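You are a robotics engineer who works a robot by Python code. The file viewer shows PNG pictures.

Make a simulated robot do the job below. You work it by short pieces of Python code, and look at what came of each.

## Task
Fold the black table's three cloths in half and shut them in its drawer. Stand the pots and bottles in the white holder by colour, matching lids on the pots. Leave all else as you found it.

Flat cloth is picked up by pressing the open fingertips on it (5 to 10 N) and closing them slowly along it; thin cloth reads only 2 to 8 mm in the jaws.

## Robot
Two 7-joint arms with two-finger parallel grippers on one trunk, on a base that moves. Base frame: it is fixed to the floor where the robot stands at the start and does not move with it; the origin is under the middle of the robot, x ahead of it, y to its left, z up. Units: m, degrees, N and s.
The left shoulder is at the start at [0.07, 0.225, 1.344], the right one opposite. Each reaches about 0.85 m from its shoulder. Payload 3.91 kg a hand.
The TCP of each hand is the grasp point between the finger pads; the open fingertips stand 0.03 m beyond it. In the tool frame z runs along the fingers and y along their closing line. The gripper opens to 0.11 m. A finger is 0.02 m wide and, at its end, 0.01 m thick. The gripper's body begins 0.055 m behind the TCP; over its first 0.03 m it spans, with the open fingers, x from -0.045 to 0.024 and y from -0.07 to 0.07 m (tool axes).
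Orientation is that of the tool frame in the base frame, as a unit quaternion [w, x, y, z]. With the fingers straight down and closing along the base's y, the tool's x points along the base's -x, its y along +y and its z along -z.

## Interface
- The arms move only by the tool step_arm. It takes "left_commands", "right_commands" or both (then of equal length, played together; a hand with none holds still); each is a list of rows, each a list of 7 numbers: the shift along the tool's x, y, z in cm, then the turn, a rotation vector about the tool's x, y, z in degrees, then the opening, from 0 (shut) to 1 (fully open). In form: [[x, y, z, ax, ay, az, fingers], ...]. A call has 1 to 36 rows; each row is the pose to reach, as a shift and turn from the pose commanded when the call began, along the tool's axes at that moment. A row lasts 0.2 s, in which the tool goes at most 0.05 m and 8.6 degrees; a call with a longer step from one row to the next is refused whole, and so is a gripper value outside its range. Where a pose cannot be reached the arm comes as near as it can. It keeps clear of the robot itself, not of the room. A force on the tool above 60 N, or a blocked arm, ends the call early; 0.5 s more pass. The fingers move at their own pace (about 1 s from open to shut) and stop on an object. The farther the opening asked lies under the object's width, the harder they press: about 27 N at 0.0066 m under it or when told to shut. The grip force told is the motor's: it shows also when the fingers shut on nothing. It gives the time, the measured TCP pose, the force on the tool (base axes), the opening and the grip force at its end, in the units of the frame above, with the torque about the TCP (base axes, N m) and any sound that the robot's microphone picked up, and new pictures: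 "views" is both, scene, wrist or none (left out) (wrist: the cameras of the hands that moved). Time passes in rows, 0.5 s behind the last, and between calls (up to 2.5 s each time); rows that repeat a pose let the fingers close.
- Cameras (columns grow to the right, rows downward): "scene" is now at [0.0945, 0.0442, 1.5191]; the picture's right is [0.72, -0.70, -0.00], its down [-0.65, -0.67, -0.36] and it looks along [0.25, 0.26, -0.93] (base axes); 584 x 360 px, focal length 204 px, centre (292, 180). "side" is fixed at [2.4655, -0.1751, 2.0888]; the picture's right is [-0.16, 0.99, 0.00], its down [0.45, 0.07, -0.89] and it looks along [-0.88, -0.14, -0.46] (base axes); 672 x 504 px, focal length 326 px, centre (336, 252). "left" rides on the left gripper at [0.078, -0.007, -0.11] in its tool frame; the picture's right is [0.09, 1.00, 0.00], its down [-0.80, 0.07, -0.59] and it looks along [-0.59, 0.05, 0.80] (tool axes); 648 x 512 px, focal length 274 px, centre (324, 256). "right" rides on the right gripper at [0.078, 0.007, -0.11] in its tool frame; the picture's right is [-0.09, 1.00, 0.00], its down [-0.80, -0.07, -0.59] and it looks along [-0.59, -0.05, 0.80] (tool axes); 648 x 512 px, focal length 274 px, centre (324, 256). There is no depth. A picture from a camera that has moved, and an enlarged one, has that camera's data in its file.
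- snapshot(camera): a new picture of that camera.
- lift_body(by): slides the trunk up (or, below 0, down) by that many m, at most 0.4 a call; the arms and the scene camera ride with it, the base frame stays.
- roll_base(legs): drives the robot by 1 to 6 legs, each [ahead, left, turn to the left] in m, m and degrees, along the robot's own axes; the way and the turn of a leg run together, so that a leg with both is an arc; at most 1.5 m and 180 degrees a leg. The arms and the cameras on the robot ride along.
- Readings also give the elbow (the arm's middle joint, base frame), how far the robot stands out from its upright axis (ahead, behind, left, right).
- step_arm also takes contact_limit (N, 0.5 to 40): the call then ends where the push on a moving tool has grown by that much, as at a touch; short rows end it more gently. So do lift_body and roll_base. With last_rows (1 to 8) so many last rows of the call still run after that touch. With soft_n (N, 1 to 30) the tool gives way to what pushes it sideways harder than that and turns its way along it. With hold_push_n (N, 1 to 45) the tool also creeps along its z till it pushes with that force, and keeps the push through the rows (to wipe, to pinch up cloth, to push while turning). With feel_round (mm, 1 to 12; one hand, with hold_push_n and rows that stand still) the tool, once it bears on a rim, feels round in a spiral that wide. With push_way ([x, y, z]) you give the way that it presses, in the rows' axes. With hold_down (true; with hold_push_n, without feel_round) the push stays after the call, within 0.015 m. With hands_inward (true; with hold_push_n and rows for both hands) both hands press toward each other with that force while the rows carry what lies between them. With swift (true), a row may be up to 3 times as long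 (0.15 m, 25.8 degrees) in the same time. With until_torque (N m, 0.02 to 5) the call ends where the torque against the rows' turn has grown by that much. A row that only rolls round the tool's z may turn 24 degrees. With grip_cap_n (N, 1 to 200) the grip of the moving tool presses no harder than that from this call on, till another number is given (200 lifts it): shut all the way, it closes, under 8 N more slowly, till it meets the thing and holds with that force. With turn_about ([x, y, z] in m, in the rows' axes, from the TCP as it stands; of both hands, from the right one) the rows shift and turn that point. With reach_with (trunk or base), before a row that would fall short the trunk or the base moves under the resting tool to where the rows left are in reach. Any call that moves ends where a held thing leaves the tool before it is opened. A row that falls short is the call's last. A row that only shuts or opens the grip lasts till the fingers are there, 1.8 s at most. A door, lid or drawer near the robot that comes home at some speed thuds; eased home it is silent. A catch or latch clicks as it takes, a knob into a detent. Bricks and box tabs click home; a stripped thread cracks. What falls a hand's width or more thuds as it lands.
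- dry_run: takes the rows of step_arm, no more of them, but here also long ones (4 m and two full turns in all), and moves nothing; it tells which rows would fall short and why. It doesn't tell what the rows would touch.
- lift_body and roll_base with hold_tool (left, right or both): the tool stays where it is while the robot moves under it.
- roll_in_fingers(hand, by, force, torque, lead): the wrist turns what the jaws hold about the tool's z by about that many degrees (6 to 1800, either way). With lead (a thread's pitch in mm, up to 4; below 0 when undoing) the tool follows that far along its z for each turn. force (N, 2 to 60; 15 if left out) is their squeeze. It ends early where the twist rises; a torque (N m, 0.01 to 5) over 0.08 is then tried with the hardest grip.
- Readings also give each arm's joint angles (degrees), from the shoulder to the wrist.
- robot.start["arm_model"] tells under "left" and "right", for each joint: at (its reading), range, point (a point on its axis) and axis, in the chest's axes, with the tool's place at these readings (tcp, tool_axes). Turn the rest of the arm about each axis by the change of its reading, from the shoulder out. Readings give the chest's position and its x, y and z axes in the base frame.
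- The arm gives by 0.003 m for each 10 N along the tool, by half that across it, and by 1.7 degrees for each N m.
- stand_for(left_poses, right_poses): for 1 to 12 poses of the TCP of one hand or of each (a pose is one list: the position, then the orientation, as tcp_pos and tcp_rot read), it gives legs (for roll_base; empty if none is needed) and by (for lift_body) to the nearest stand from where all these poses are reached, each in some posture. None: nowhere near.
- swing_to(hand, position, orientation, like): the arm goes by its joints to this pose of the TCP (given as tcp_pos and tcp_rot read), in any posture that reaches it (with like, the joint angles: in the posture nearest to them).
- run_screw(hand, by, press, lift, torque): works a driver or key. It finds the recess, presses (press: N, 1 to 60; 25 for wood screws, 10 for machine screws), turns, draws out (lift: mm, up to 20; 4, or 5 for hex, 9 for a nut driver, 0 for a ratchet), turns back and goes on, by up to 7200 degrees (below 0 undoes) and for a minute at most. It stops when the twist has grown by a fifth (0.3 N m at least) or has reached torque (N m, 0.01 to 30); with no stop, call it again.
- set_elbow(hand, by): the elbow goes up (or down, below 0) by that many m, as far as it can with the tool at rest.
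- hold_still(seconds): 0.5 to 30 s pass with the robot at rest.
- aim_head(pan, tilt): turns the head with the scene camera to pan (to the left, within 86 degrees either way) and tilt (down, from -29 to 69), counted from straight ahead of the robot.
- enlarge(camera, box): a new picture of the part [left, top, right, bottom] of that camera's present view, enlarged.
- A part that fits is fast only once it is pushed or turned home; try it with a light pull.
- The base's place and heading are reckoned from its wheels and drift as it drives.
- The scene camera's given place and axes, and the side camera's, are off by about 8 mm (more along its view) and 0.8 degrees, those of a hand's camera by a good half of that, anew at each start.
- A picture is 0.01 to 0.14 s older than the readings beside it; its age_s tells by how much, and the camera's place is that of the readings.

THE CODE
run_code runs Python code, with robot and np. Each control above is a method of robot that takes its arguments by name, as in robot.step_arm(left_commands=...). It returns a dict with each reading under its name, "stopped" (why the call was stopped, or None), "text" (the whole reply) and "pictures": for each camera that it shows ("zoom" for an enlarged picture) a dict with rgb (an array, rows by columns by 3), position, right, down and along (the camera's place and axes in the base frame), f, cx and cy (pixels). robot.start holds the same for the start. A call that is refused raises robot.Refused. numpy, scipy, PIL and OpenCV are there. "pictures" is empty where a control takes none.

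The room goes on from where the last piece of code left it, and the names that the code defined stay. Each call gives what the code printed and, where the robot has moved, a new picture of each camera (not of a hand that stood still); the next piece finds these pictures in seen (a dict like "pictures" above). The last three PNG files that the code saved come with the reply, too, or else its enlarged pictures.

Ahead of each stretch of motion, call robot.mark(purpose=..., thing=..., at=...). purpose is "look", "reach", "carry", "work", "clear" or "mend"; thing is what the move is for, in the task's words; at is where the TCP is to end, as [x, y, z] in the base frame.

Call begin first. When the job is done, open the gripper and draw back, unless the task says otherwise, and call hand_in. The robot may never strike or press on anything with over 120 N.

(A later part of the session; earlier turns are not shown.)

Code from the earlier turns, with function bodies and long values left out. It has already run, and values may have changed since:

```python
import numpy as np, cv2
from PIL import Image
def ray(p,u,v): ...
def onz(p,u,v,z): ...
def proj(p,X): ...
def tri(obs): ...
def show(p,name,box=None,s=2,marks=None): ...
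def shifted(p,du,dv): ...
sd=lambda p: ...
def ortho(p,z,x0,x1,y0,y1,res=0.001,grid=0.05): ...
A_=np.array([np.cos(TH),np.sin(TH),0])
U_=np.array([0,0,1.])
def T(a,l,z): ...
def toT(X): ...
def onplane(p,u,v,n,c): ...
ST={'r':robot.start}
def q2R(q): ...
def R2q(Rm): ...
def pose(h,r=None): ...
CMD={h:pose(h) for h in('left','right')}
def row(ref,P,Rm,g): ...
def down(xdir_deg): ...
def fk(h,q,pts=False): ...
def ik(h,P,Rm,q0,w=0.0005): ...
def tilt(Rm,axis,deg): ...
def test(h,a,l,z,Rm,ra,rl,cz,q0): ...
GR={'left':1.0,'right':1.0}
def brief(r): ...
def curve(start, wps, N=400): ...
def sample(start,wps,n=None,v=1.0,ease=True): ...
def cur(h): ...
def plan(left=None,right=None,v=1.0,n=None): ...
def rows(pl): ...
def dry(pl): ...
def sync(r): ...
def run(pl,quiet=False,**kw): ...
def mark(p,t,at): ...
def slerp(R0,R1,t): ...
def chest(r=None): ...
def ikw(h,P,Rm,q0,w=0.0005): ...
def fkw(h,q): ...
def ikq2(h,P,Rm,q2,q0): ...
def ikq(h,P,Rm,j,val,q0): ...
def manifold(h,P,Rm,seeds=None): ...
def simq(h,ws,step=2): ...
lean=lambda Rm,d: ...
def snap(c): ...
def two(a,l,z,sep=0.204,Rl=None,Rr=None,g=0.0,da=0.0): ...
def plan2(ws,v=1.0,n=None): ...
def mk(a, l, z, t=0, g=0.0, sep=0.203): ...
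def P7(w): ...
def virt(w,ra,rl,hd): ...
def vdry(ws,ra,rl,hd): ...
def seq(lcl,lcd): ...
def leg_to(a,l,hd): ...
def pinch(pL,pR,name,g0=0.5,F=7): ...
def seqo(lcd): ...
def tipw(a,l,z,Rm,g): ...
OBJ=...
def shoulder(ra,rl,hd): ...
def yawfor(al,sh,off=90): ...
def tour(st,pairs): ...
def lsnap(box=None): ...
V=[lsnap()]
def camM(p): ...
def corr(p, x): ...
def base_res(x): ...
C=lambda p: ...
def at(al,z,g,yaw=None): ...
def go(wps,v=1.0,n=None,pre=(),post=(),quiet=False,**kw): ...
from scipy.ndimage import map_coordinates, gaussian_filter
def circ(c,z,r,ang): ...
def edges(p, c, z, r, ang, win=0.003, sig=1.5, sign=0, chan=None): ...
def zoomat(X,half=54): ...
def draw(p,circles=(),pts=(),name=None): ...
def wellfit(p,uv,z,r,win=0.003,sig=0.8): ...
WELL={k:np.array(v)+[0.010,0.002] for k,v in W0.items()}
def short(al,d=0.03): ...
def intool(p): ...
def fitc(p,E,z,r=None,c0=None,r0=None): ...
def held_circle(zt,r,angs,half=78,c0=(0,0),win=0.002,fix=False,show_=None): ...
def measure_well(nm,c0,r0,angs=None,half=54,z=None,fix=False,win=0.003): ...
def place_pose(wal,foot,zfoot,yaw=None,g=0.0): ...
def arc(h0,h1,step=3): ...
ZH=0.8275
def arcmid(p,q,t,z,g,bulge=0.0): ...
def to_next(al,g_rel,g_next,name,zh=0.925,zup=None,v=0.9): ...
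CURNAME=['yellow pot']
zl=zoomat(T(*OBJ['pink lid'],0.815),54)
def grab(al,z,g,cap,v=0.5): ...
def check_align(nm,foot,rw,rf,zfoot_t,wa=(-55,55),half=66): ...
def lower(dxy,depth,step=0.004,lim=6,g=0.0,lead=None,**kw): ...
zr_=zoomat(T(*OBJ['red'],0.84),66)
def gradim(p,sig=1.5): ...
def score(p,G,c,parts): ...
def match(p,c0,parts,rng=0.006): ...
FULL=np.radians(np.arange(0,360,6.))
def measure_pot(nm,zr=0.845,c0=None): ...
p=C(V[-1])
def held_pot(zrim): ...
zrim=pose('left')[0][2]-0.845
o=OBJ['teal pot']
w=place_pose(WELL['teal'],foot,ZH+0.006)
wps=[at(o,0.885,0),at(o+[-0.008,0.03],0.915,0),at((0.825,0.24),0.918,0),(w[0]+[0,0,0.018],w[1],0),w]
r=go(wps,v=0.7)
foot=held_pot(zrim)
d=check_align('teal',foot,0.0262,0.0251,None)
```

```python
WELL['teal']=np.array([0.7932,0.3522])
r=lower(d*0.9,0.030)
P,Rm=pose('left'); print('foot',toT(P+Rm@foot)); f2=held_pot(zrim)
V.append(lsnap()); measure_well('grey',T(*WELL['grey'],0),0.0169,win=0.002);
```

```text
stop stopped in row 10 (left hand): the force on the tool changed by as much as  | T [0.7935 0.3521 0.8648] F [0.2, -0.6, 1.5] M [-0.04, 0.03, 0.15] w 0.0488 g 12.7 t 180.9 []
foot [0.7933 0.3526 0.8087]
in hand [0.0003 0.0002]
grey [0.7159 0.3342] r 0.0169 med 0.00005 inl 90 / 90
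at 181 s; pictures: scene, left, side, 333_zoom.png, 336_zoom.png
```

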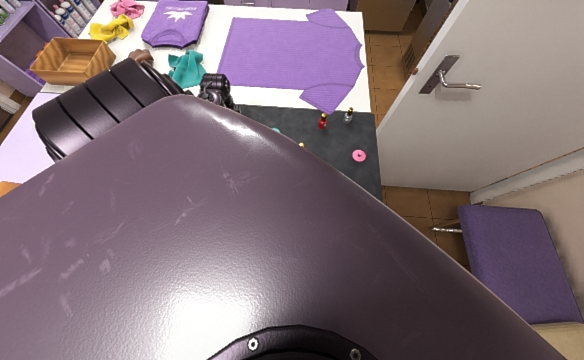

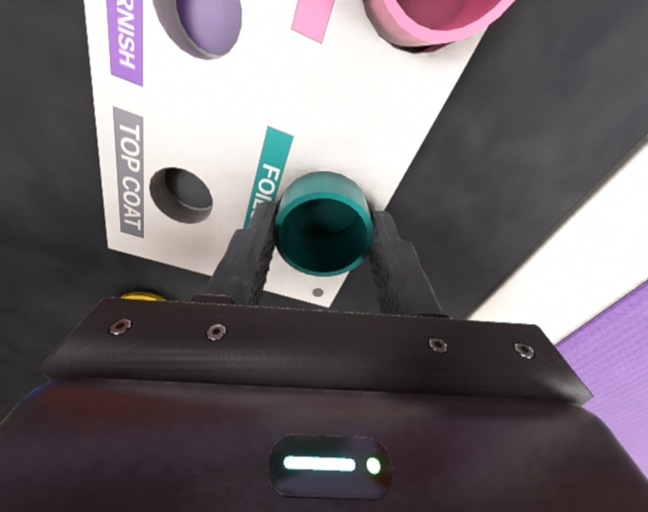

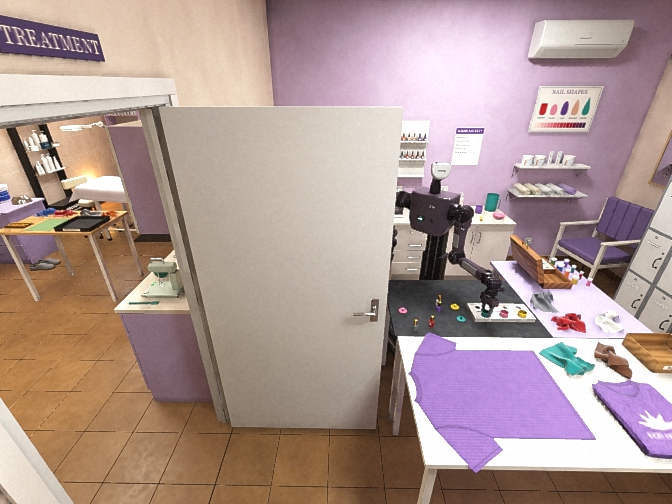

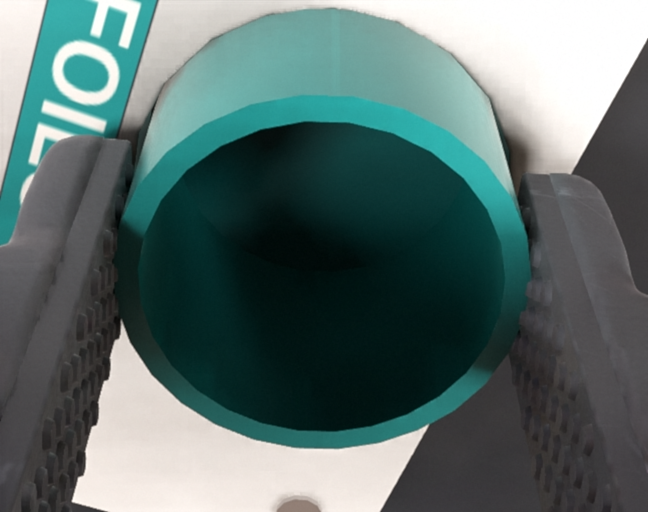

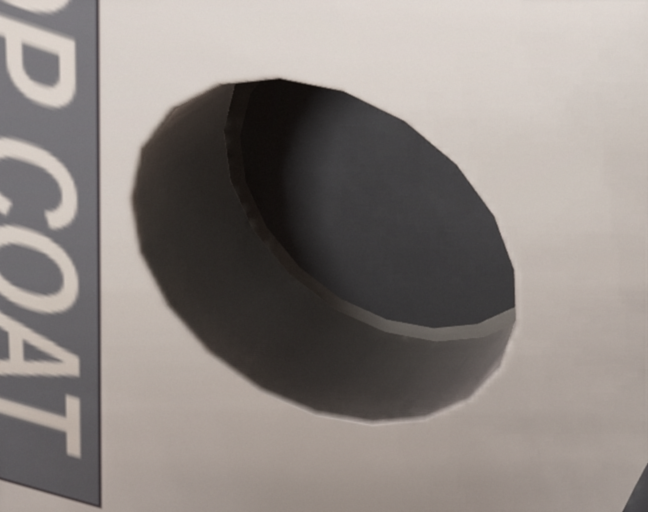

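```python
def to_next(al,g_rel,g_next,name,zh=0.925,zup=None,zt=None,v=0.9,zgoal=0.86):
    P,Rm=CMD['left']; here=toT(P)[:2]
    GR['left']=g_rel; zt=zh if zt is None else zt
    zup=P[2]+0.03 if zup is None else zup
    d=np.array(al)-here; dist=np.linalg.norm(d); d/=dist
    wps=[(np.r_[P[:2],zup],Rm,g_rel),at(here+0.04*d,zt,g_rel)]+([arcmid(here,al,0.5,zt,g_next)] if dist>0.25 else [])+[at(al,zh,g_next)]
    pl=plan(left=wps,v=v); ws=[(P,Rm,g_rel)]+pl['left']
    t=robot.dry_run(**rows({'left':ws}))['text']
    if not t.startswith('every'): print('NOT RUN',t); return None
    mark('clear',CURNAME[0],np.r_[P[:2],zup])
    r=run({'left':ws[:1]},quiet=True)
    mark('reach',name,T(al[0],al[1],zgoal))
    r=run({'left':ws[1:]},quiet=True)
    print('stop',r['stopped'],'| T',toT(r['left_tcp_pos']).round(4),'err',((toT(r['left_tcp_pos'])-toT(wps[-1][0]))*1000).round(1),'w',r['left_width'],'q',r['left_joint angles'],'t',r['time_s'],[l for l in r['text'].split('\n') if 'heard' in l])
    CURNAME[0]=name
    V.append(lsnap())
    return r
OBJ['teal lid']=np.array([0.813,0.200]); OBJ['yellow lid']=np.array([0.692,0.201])
r=to_next(OBJ['teal lid'],0.62,0.32,'teal lid',zh=0.89,zt=0.905,zgoal=0.845)
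zt_=zoomat(T(*OBJ['teal lid'],0.815),54); zy_=zoomat(T(*OBJ['yellow lid'],0.812),54)
Image.fromarray(np.hstack([zt_['rgb'],zy_['rgb']])).save('b.png')
```

```text
stop None | T [0.8127 0.1993 0.89  ] err [-0.3 -0.7  0. ] w 0.0449 q [3.0, -2.3, 40.2, 98.0, -23.6, -99.5, -73.7] t 183.4 []
at 184 s; pictures: scene, left, side, b.png
```

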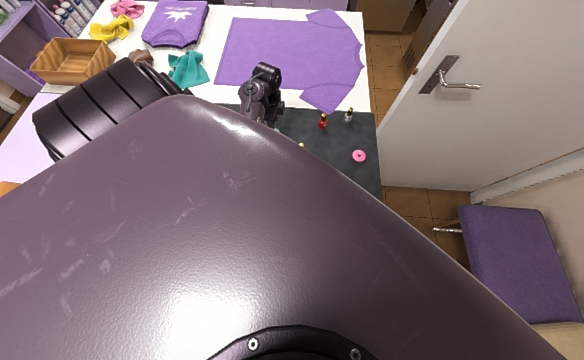

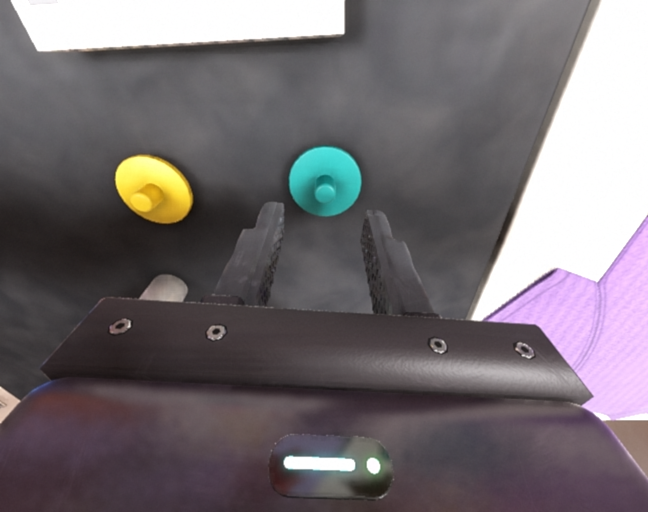

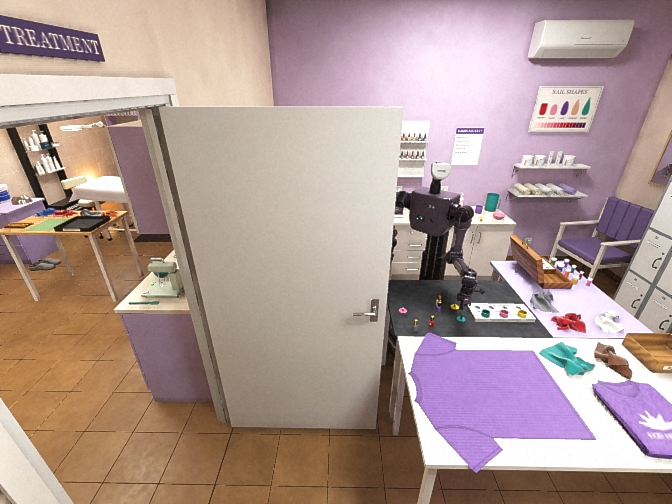

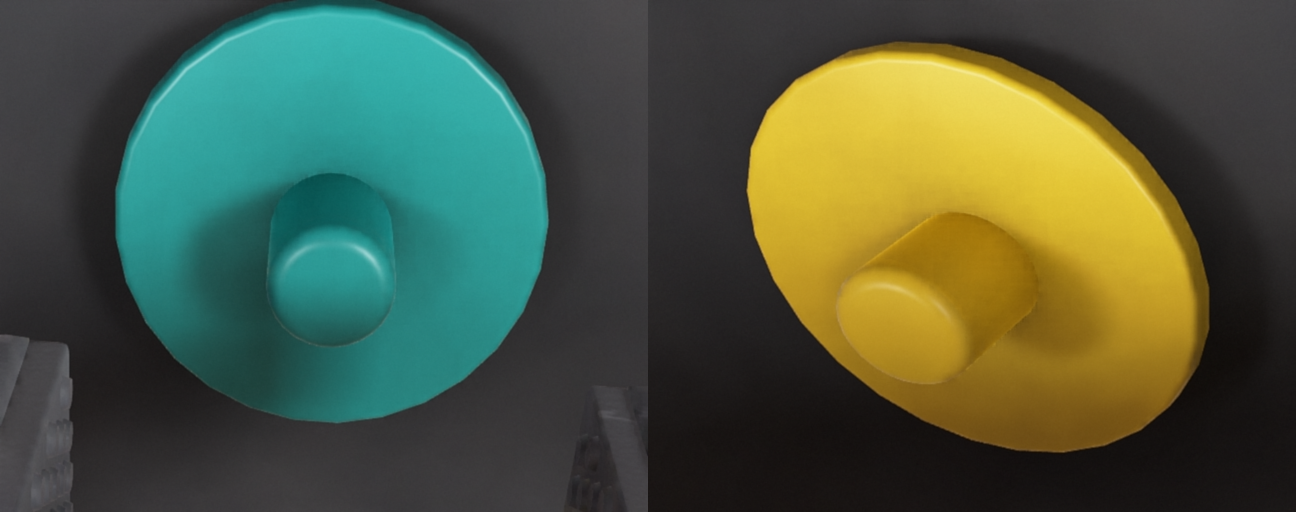

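```python
print('pink knob top',toT(tri([(C(V[0]),514.5,176.5),(C(zl),322,319)])[0]),tri([(C(V[0]),514.5,176.5),(C(zl),322,319)])[1])
def azim(p,c): d=np.array(p['position'])[:2]-c[:2]; return np.arctan2(d[1],d[0])
def lidfit(p,al,z,r0=0.025,sig=1.5,a0=95,a1=265):
    c=T(*al,0)[:2]; a=azim(p,c)+np.radians(np.arange(a0,a1+1,3.)); rr=r0
    for w in(0.005,0.0012):
        E=edges(p,c,z,rr,a,win=w,sig=sig); c,rr,e=fitc(p,E,z,None,c)
    return c,rr,e,E
Vt=[v for v in V if np.linalg.norm(toT(v['tool'][0])-[0.8628,0.0759,0.9251])<0.003][0]
Ea=lidfit(C(zy_),OBJ['yellow lid'],0.811)[3]; Eb=lidfit(C(Vt),OBJ['yellow lid'],0.811,sig=0.8)[3]; Ec=lidfit(C(zt_),OBJ['teal lid'],0.811)[3]; Ed=lidfit(C(zl),(0.74,-0.137),0.811)[3]; Ee=lidfit(C(V[0]),(0.74,-0.137),0.811,sig=0.8)[3]
for z in(0.806,0.808,0.81,0.812,0.814):
    o=[]
    for p,E,al in((zy_,Ea,OBJ['yellow lid']),(Vt,Eb,OBJ['yellow lid']),(zt_,Ec,OBJ['teal lid']),(zl,Ed,(0.74,-0.137)),(V[0],Ee,(0.74,-0.137))):
        c,rr,e=fitc(C(p),E,z,None,T(*al,0)); o.append(np.r_[toT(np.r_[c,0])[:2],rr].round(4))
    print(z,*o)
for z in(0.822,0.824,0.826,0.828): print(z,toT(onz(C(zt_),332,286,z)),toT(onz(C(zy_),905-648,326,z)),np.linalg.norm(onz(C(zt_),267,280,z)-onz(C(zt_),397,282,z)))
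```

```text
pink knob top [ 0.7398 -0.138   0.8283] [0.0002 0.0002]
0.806 [0.688  0.1978 0.0256] [0.6889 0.2029 0.0281] [0.8131 0.1998 0.0255] [ 0.7357 -0.1409  0.0255] [ 0.7413 -0.1418  0.0252]
0.808 [0.6894 0.1986 0.0253] [0.6907 0.2024 0.0278] [0.8131 0.2006 0.0252] [ 0.7369 -0.14    0.0253] [ 0.7407 -0.1405  0.025 ]
0.81 [0.6908 0.1994 0.025 ] [0.6925 0.2019 0.0276] [0.8132 0.2014 0.025 ] [ 0.7382 -0.1391  0.0251] [ 0.7401 -0.1392  0.0247]
0.812 [0.6921 0.2003 0.0248] [0.6943 0.2014 0.0274] [0.8132 0.2022 0.0247] [ 0.7394 -0.1382  0.0248] [ 0.7395 -0.1378  0.0245]
0.814 [0.6935 0.2011 0.0245] [0.696  0.2009 0.0271] [0.8132 0.203  0.0244] [ 0.7406 -0.1374  0.0246] [ 0.7389 -0.1365  0.0243]
0.822 [0.8133 0.1998 0.822 ] [0.6879 0.1978 0.822 ] 0.014359038305870998
0.824 [0.8133 0.2007 0.824 ] [0.6894 0.1987 0.824 ] 0.014191284235016264
0.826 [0.8134 0.2016 0.826 ] [0.6909 0.1996 0.826 ] 0.014023530164161536
0.828 [0.8134 0.2025 0.828 ] [0.6924 0.2005 0.828 ] 0.01385577609330692
at 184 s; pictures: none, as the robot has not moved
```

```python
OBJ['teal lid']=np.array([0.8133,0.2019]); OBJ['yellow lid']=np.array([0.6917,0.2000]); OBJ['pink lid']=np.array([0.7394,-0.1382])
ZL=0.8112
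def held_lid(zd):
    P,Rm=pose('left'); zp=zoomat(P+Rm@np.array([0.008,0,zd]),78); p=intool(C(zp))
    c=match(p,(0,0),[(-zd-0.003,0.025,np.radians(np.arange(-60,61,4.))),(-zd,0.025,np.radians(np.r_[np.arange(150,211,4.)]))],0.003)
    draw(p,[(c,-zd,0.025,(255,0,0)),(c,-zd-0.003,0.025,(0,0,255))],(),'b.png'); print('lid in hand',c); return np.array([c[0],-c[1],zd])
r=grab(OBJ['teal lid'],0.8437,0.28,25,v=0.4)
zd_=pose('left')[0][2]-ZL
disc=held_lid(zd_)
```

```text
stop None | T [0.813  0.2014 0.8431] err mm [-0.3 -0.5 -0.6] F [-2.4, 0.5, 0.6] w 0.0308 g 0.1 q [1.1, 0.2, 38.2, 90.7, -22.9, -91.9, -71.6] t 184.6 []
grip None 0.0124 27.2 [-2.5, 0.4, 0.9]
lid in hand [0.0001 0.0004]
at 185 s; pictures: scene, left, side, b.png
```

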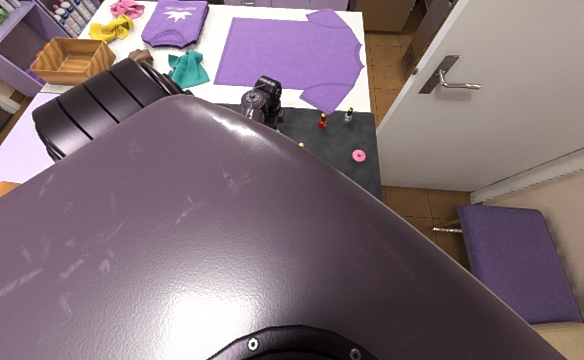

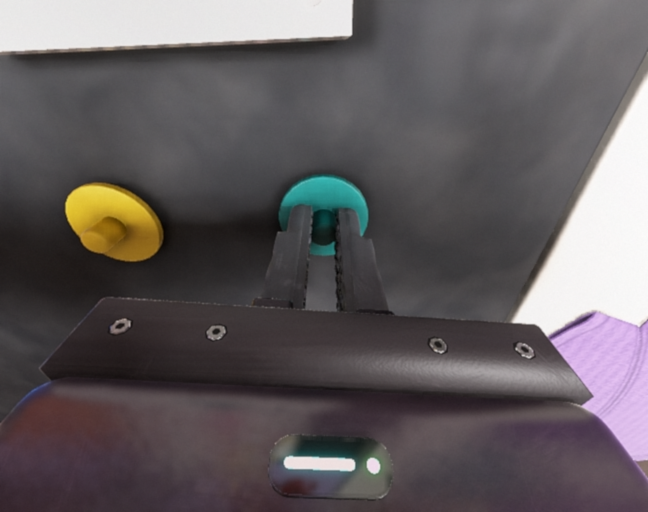

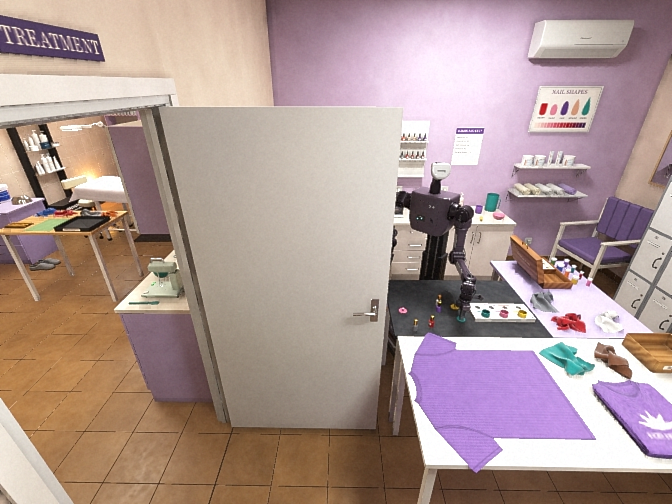

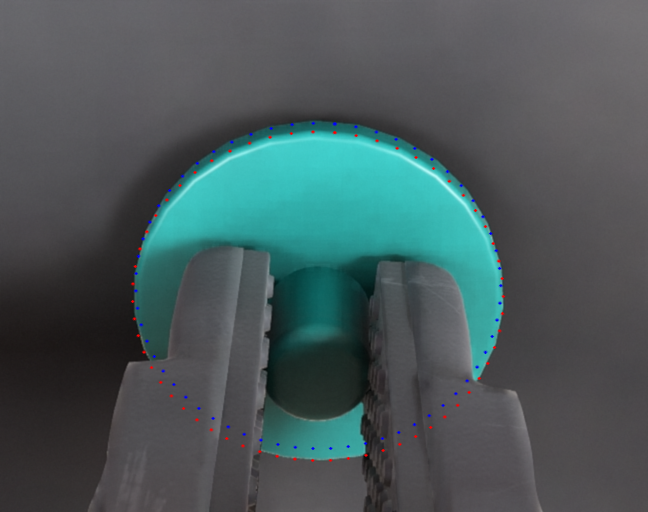

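```python
ZP=0.8520
POT={'teal':np.array([0.7933,0.3526]),'pink':np.array([0.7925,0.4622]),'yellow':np.array([0.7922,0.5715])}
plug=disc+[0,0,ZL-0.8015]
o=OBJ['teal lid']; w=place_pose(POT['teal'],plug,ZP+0.008)
wps=[at(o,0.865,0),at(o+[-0.003,0.035],0.905,0),at((0.80,0.31),0.916,0),w]
mark('carry','teal lid',w[0]-[0,0,0.014])
r=go(wps,v=0.6)
def lid_align(nm):
    global disc,plug
    disc=held_lid(zd_); plug=disc+[0,0,ZL-0.8015]
    P,Rm=pose('left'); f=P+Rm@plug
    zp=zoomat(T(*POT[nm],ZP)+0.012*Rm[:,0],66); p=C(zp)
    c=match(p,T(*POT[nm],0),[(ZP,0.0251,arc(-66,66)),(ZP,0.022,arc(-35,35))],0.002)
    draw(p,[(c,ZP,0.0251,(255,0,0)),(c,ZP,0.022,(255,0,0))],(),'a.png')
    print('pot',toT(np.r_[c,0])[:2],'plug',toT(f),'offset mm',(1000*(toT(np.r_[c,0])-toT(f))[:2]).round(2),'tilt',np.degrees(Rm[:2,2]).round(2))
    return c-f[:2]
d=lid_align('teal')
zs_=robot.enlarge(camera='side',box=[455,280,525,332])['pictures']['zoom']; Image.fromarray(zs_['rgb']).save('c.png')
```

```text
stop None | T [0.7938 0.3519 0.9019] err mm [ 0.1 -0.7 -0.2] F [-0.5, -0.2, 0.3] w 0.0124 g 26.4 q [3.3, -2.0, 63.1, 101.1, -19.6, -101.6, -77.5] t 187.6 []
lid in hand [0.0004 0.0002]
pot [0.7931 0.3516] plug [0.7934 0.3522 0.8598] offset mm [-0.32 -0.57] tilt [-0.16 -0.03]
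at 188 s; pictures: scene, left, side, b.png, a.png, c.png
```

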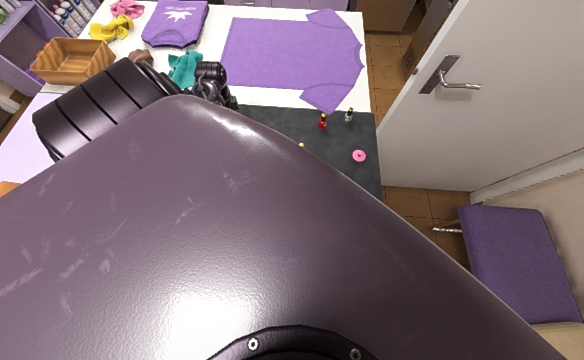

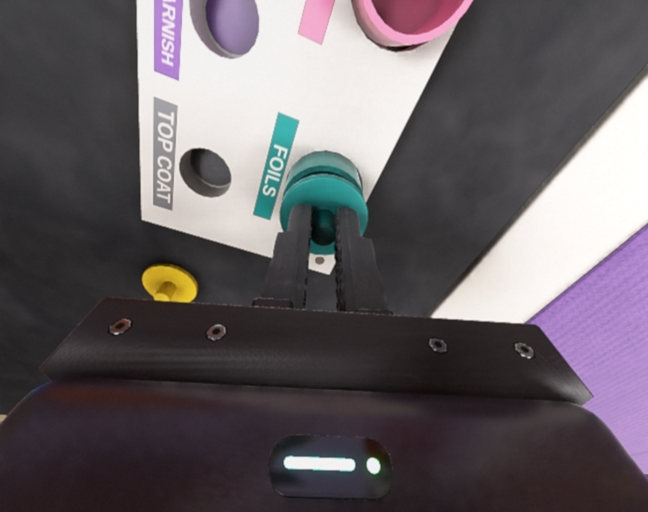

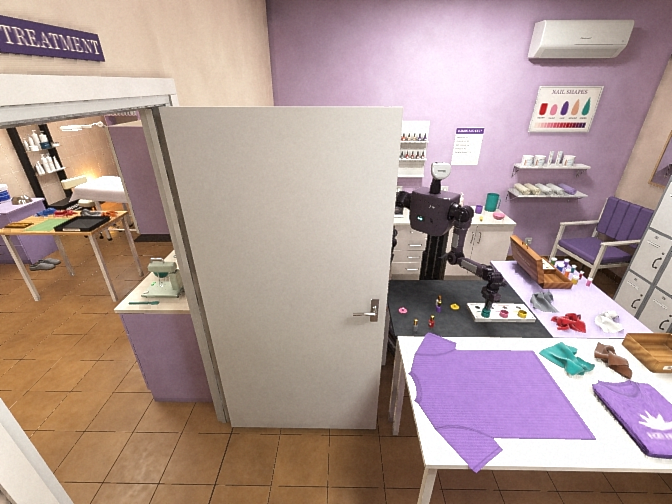

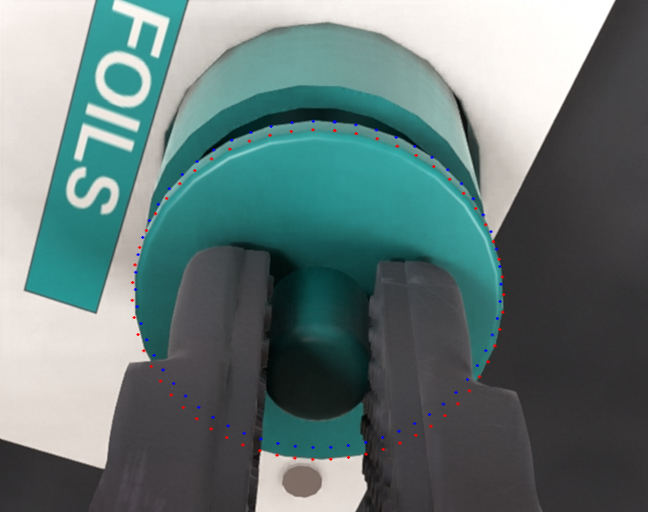

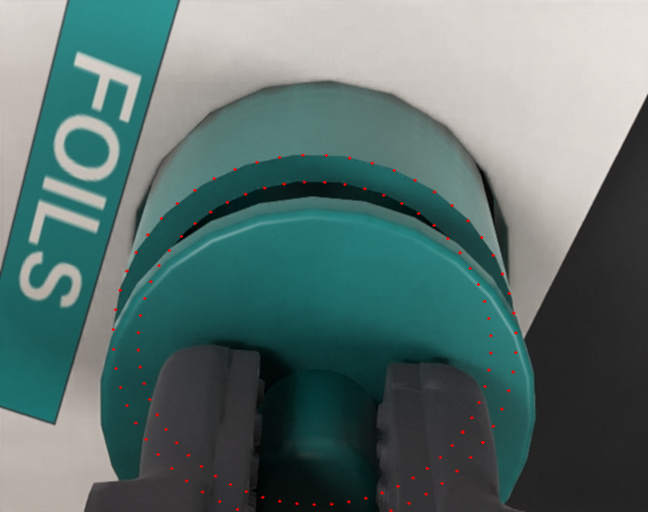

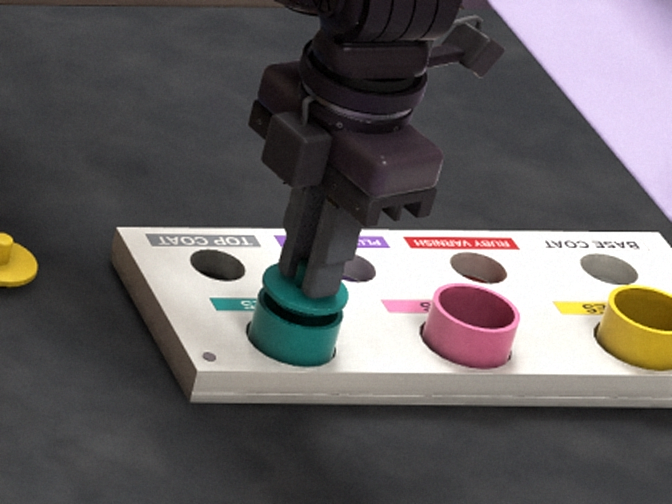

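```python
r=lower(d*0.9,0.021,step=0.003,lim=8,lead=False)
P,Rm=pose('left'); print('plug',toT(P+Rm@plug),'disc top',toT(P+Rm@disc))
held_lid(zd_)
zs_=robot.enlarge(camera='side',box=[455,280,525,332])['pictures']['zoom']; Image.fromarray(zs_['rgb']).save('c.png')
```

```text
stop stopped in row 7 (left hand): the force on the tool changed by as much as w | T [0.7943 0.3512 0.8894] F [-0.6, -0.5, 1.7] M [0.03, -0.26, 0.07] w 0.0124 g 26.7 t 189.5 []
plug [0.7939 0.3516 0.8473] disc top [0.794  0.3516 0.857 ]
lid in hand [0.0015 0.0007]
at 190 s; pictures: scene, left, side, b.png, c.png
```

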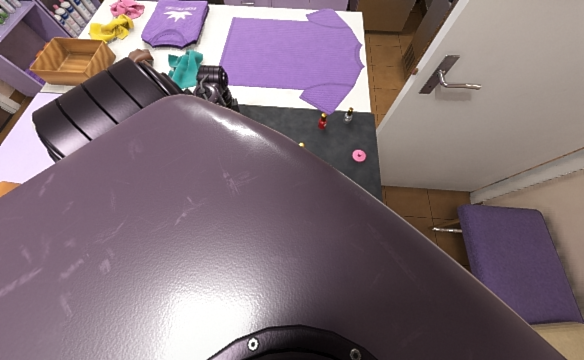

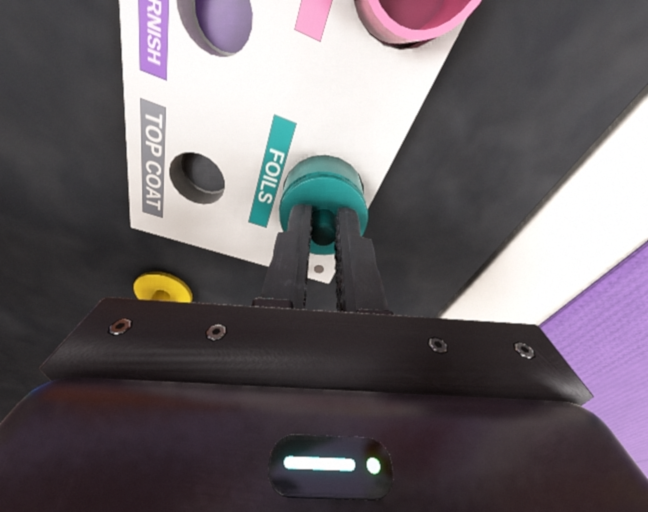

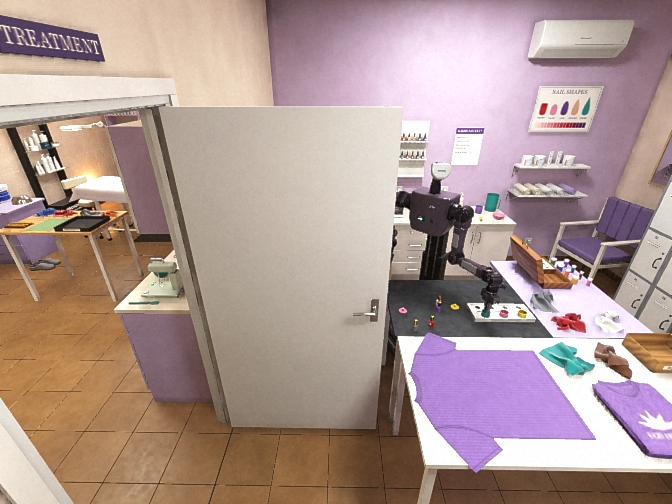

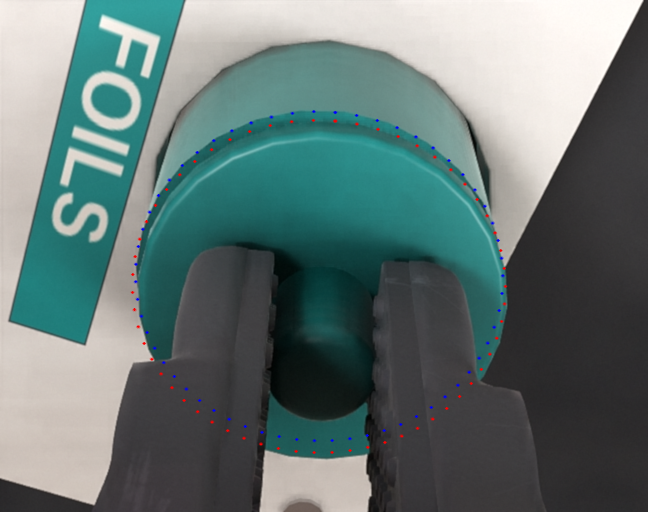

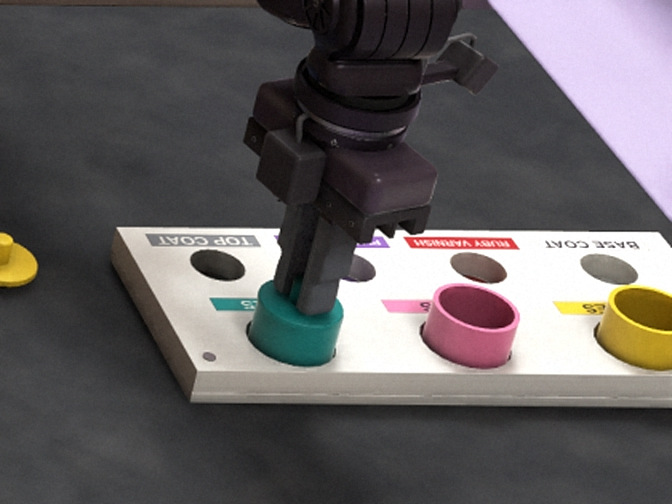

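```python
def press(F,n=5):
    P,Rm=CMD['left']
    r=run({'left':[(P,Rm,0.0)]*n},quiet=True,hold_push_n=F)
    CMD['left']=(np.r_[P[:2],r['left_tcp_pos'][2]],Rm)
    Pm,Rr=pose('left')
    print('stop',r['stopped'],'| T',toT(r['left_tcp_pos']).round(4),'plug',toT(Pm+Rr@plug),'F',r['left_contact_force'],'w',r['left_width'],'t',r['time_s'],[l for l in r['text'].split('\n') if not l.startswith(('left_','right_','time_s','trunk','robot x','stands','chest','head pan'))])
    return r
mark('work','teal lid',CMD['left'][0]-[0,0,0.002])
r=press(18,6)
held_lid(zd_)
zs_=robot.enlarge(camera='side',box=[455,280,525,332])['pictures']['zoom']; Image.fromarray(zs_['rgb']).save('c.png')
```

```text
stop None | T [0.7937 0.3512 0.8893] plug [0.7936 0.3516 0.8472] F [-1.5, -1.8, 17.3] w 0.0124 t 190.9 ["left joints allow a turn about the tool's z of: [140.0, -60.0]"]
lid in hand [0.0014 0.0004]
at 191 s; pictures: scene, side, b.png, c.png
```

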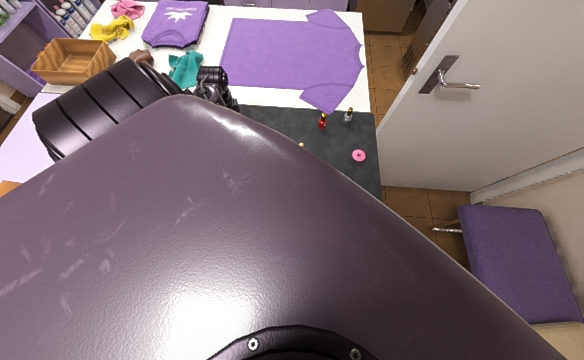

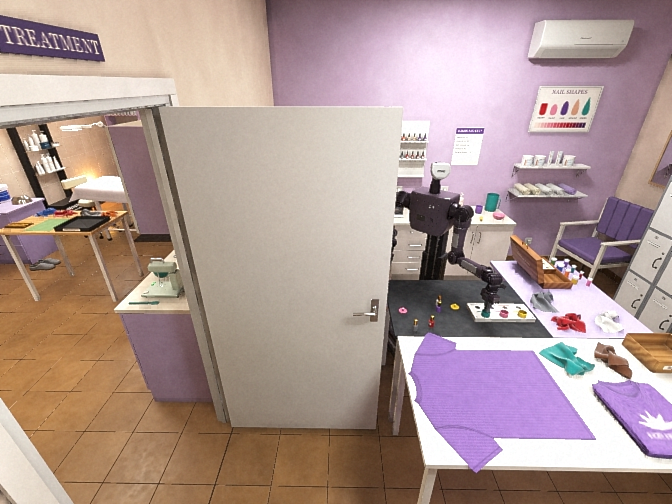

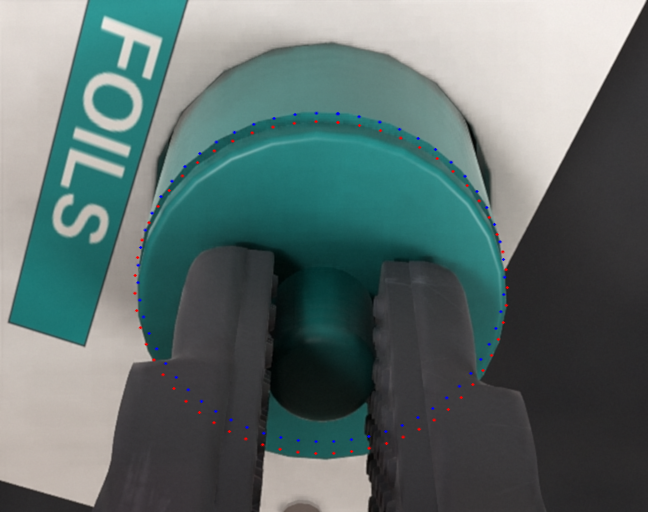

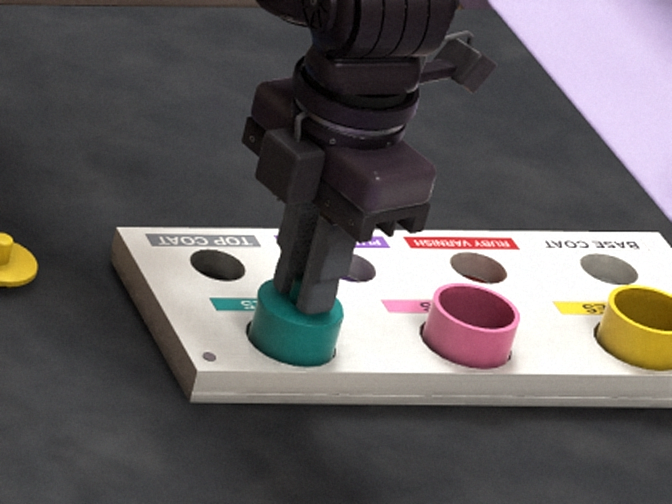

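```python
zs_=robot.enlarge(camera='side',box=[476,303,504,324])['pictures']['zoom']
P,Rm=pose('left')
za=zoomat(T(*POT['teal'],0.853)+0.02*Rm[:,0],54)
Image.fromarray(np.hstack([zs_['rgb'][:504,:672],za['rgb'][:504]])).save('c.png')
p=C(za)
for z in(0.851,0.852,0.853):
    c=match(p,T(*POT['teal'],0),[(z,0.0251,arc(-60,60))],0.0012); print('rim',z,toT(np.r_[c,0]))
print('lid axis',toT(P+Rm@disc))
```

```text
rim 0.851 [0.7935 0.3517 0.    ]
rim 0.852 [0.7934 0.3519 0.    ]
rim 0.853 [0.7932 0.3522 0.    ]
lid axis [0.7936 0.3516 0.8569]
at 191 s; pictures: c.png
```

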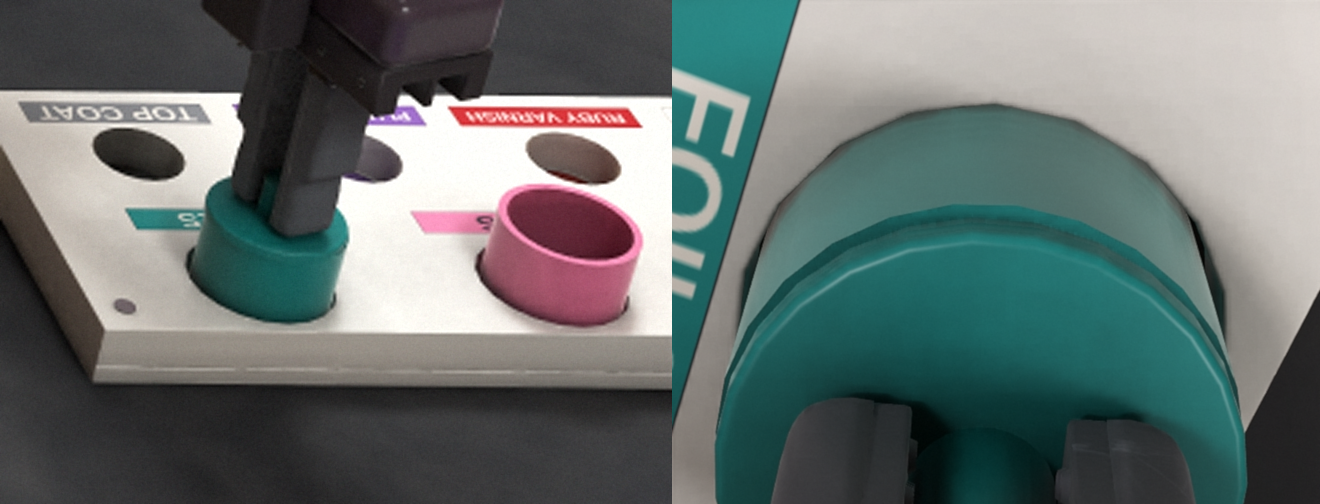

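```python
r=robot.hold_still(seconds=0.5); ST['r']=r; print(r['left_contact_force'],toT(r['left_tcp_pos']))
```

```text
[-1.2, -1.7, 16.4] [0.7937 0.3512 0.8893]
at 191 s; pictures: scene, side
```

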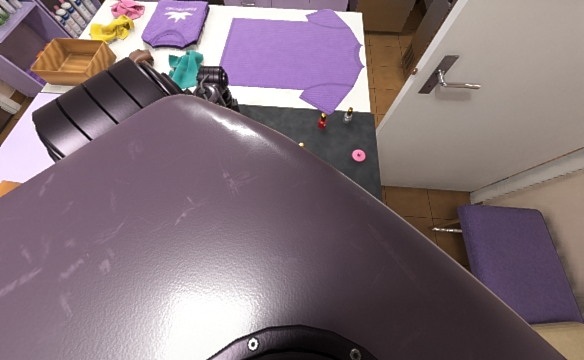

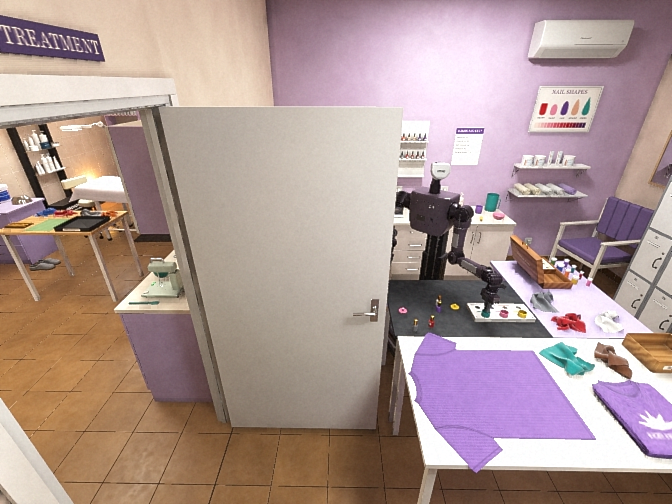

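```python
P,Rm=CMD['left']; CMD['left']=(P-[0,0,0.005],Rm)
def to_next(al,g_rel,g_next,name,zh=0.925,zup=None,zt=None,v=0.9,zgoal=0.86,relieve=0.0,via=None,yaw=None):
    P,Rm=CMD['left']; P=P+[0,0,relieve]; here=toT(P)[:2]
    zt=zh if zt is None else zt
    zup=P[2]+0.03 if zup is None else zup
    d=np.array(al)-here; dist=np.linalg.norm(d); d/=dist
    wps=[(np.r_[P[:2],zup],Rm,g_rel),at(here+0.04*d,zt,g_rel)]+(via if via is not None else [arcmid(here,al,0.5,zt,g_next)] if dist>0.25 else [])+[at(al,zh,g_next,yaw)]
    ws=sample((P,Rm,g_rel),wps,v=v); first=([(P,Rm,0.0)] if relieve else [])+[(P,Rm,g_rel)]
    t=robot.dry_run(**rows({'left':first+ws}))['text']
    if not t.startswith('every'): print('NOT RUN',t); return None
    mark('clear',CURNAME[0],np.r_[P[:2],zup])
    r=run({'left':first},quiet=True); print('let go',r['stopped'],r['left_width'],r['left_contact_force'],toT(r['left_tcp_pos']))
    mark('reach',name,T(al[0],al[1],zgoal))
    r=run({'left':ws},quiet=True)
    print('stop',r['stopped'],'| T',toT(r['left_tcp_pos']).round(4),'err',((toT(r['left_tcp_pos'])-toT(wps[-1][0]))*1000).round(1),'w',r['left_width'],'q',r['left_joint angles'],'t',r['time_s'],[l for l in r['text'].split('\n') if 'heard' in l])
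    CURNAME[0]=name
    V.append(lsnap())
    return r
r=to_next(OBJ['yellow lid'],0.28,0.28,'yellow lid',zh=0.885,zt=0.918,zup=0.91,zgoal=0.844,relieve=0.0045,v=0.7)
def measure_lid(nm):
    zp=zoomat(T(*OBJ[nm],0.812),60); p=C(zp); c=T(*OBJ[nm],0)[:2]; a0=azim(p,c)
    c=match(p,c,[(ZL,0.0249,a0+np.radians(np.arange(95,266,4.))),(ZL-0.003,0.025,a0+np.radians(np.arange(-60,61,4.)))],0.004)
    draw(p,[(c,ZL,0.0249,(255,0,0)),(c,0.827,0.007,(255,0,0))],(),'a.png'); print(nm,toT(np.r_[c,0])[:2],'was',OBJ[nm]); return toT(np.r_[c,0])[:2]
yl=measure_lid('yellow lid')
zw=zoomat(T(*OBJ['white'],0.84),78); Image.fromarray(zw['rgb']).save('b.png')
```

```text
let go None 0.0306 [-1.1, -0.8, 4.9] [0.7934 0.3509 0.8869]
stop None | T [0.6919 0.1992 0.8809] err [ 0.2 -0.8 -4.1] w 0.0306 q [-21.3, -8.1, 23.2, 117.8, 14.4, -95.4, -98.8] t 196.0 []
yellow lid [0.6923 0.2004] was [0.6917 0.2   ]
at 196 s; pictures: scene, left, side, a.png, b.png
```

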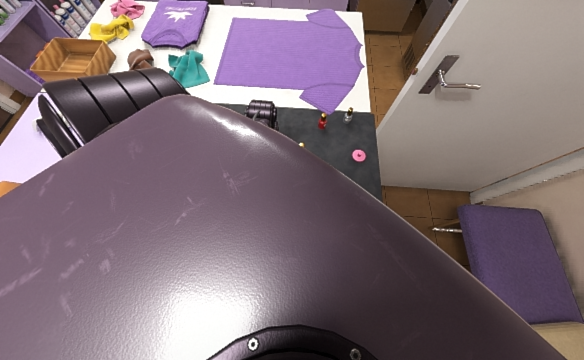

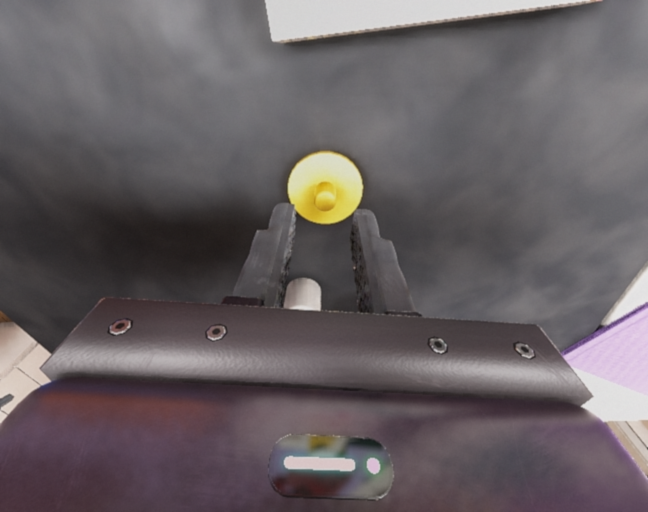

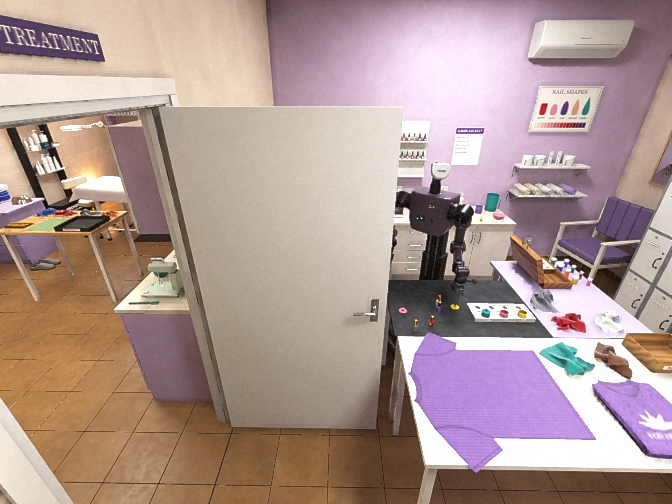

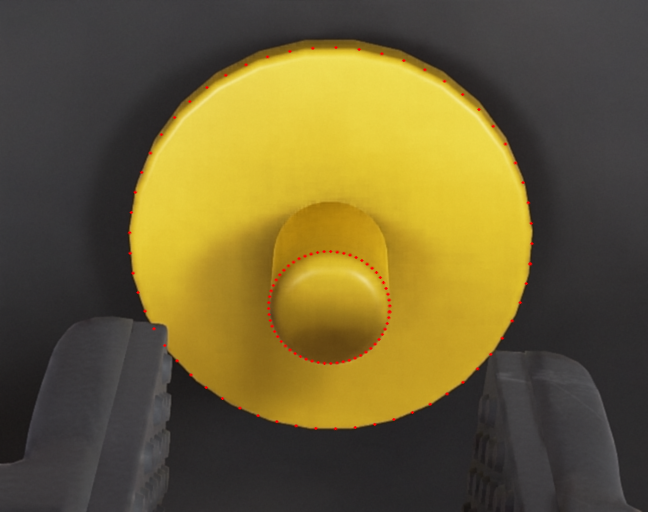

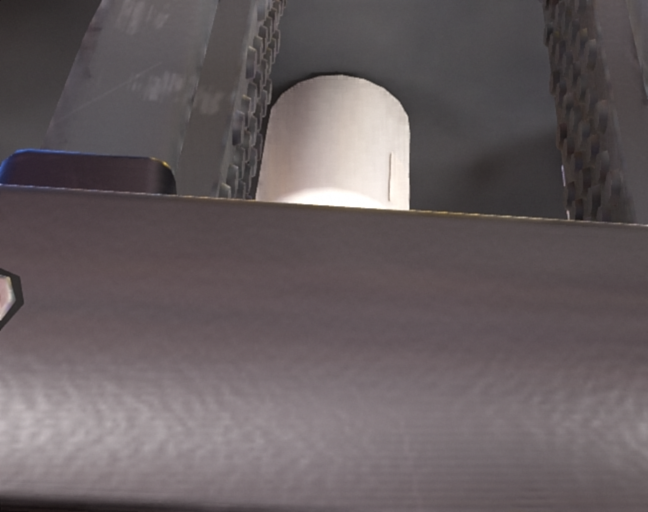

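```python
CMD['left']=(pose('left')[0],CMD['left'][1]); OBJ['yellow lid']=yl
r=grab(OBJ['yellow lid'],0.8437,0.28,25,v=0.4)
zd_=pose('left')[0][2]-ZL
disc=held_lid(zd_); plug=disc+[0,0,ZL-0.8015]
assert 0.010<r['left_width']<0.016
o=OBJ['yellow lid']; w=place_pose(POT['yellow'],plug,ZP+0.008)
wps=[at(o,0.865,0),at(o+[0.008,0.035],0.90,0),at((0.725,0.36),0.918,0),at((0.775,0.535),0.918,0),w]
mark('carry','yellow lid',w[0]-[0,0,0.013])
r=go(wps,v=0.75)
d=lid_align('yellow')
```

```text
stop None | T [0.6921 0.2003 0.8429] err mm [-0.1 -0.1 -0.8] F [-1.5, 1.1, 0.3] w 0.0306 g 0.0 q [-20.2, -10.0, 24.7, 111.6, 13.6, -89.3, -100.1] t 196.8 []
grip None 0.0124 26.8 [-1.7, 1.1, 0.1]
lid in hand [-0.      0.0003]
stop None | T [0.7917 0.5722 0.9012] err mm [-0.7  0.5 -0.3] F [-0.9, -0.1, 0.0] w 0.0124 g 27.0 q [2.1, 20.9, 77.3, 75.6, 21.0, -97.1, -106.5] t 201.5 []
lid in hand [0.0003 0.0002]
pot [0.792  0.5714] plug [0.7913 0.5722 0.8597] offset mm [ 0.67 -0.81] tilt [-0.04 -0.11]
at 202 s; pictures: scene, left, side, b.png, a.png
```

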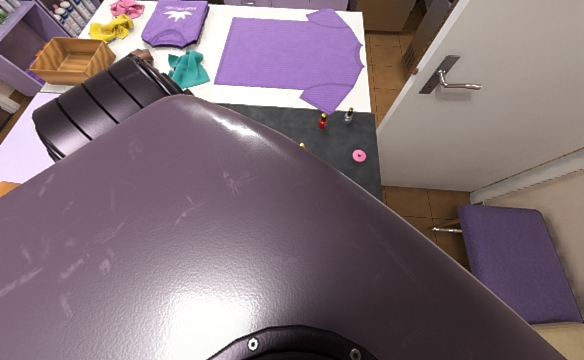

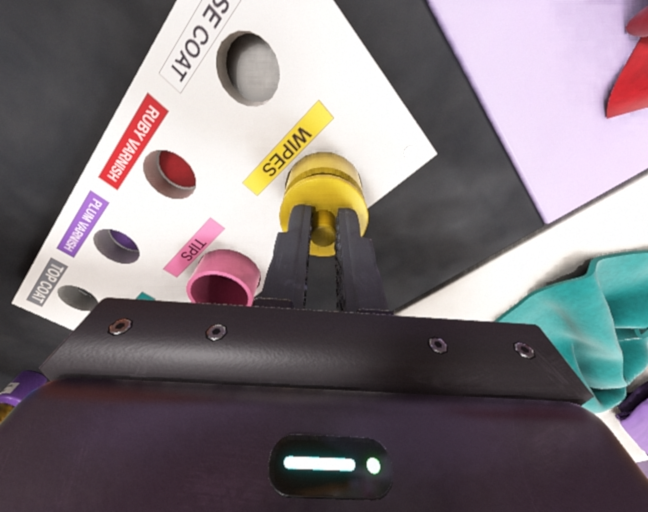

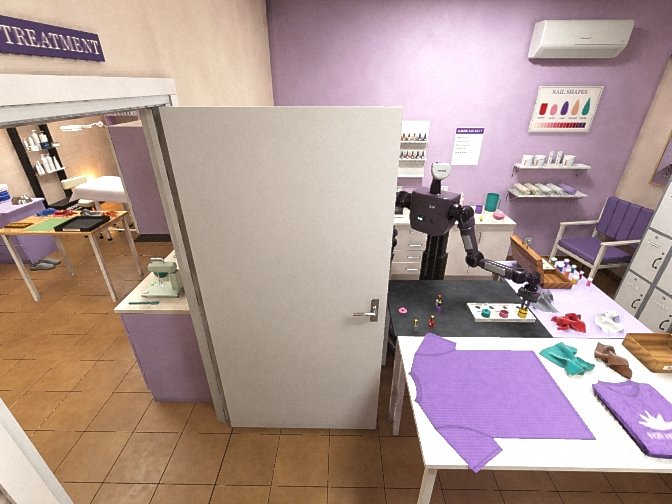

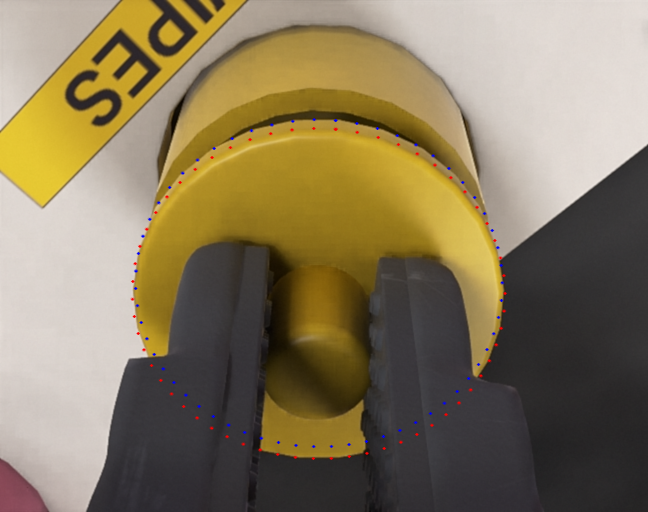

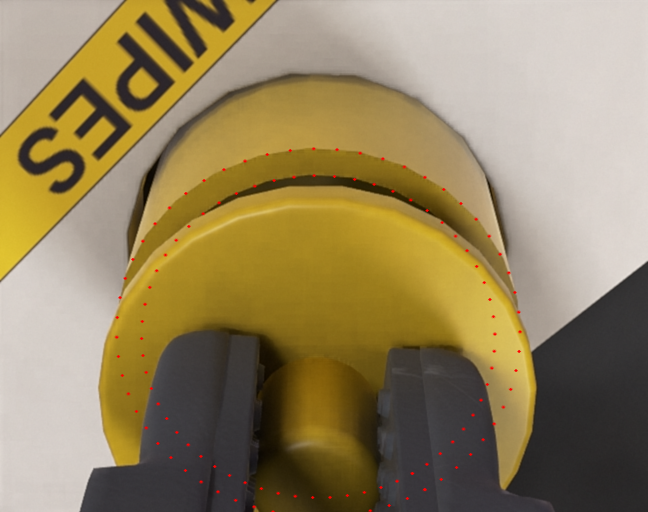

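```python
r=lower(d*0.7,0.024,step=0.003,lim=14,lead=False)
P,Rm=pose('left'); print('plug',toT(P+Rm@plug),'disc top',toT(P+Rm@disc))
held_lid(zd_)
zs_=robot.enlarge(camera='side',box=[485,295,541,337])['pictures']['zoom']; Image.fromarray(zs_['rgb']).save('c.png')
```

```text
stop stopped in row 8 (left hand): the force on the tool changed by as much as w | T [0.7933 0.5727 0.8888] F [-0.8, 0.8, 3.4] M [-0.05, -0.26, 0.1] w 0.0124 g 27.2 t 203.7 []
plug [0.793  0.5729 0.8473] disc top [0.793  0.5729 0.857 ]
lid in hand [0.0007 0.001 ]
at 204 s; pictures: scene, left, side, b.png, c.png
```

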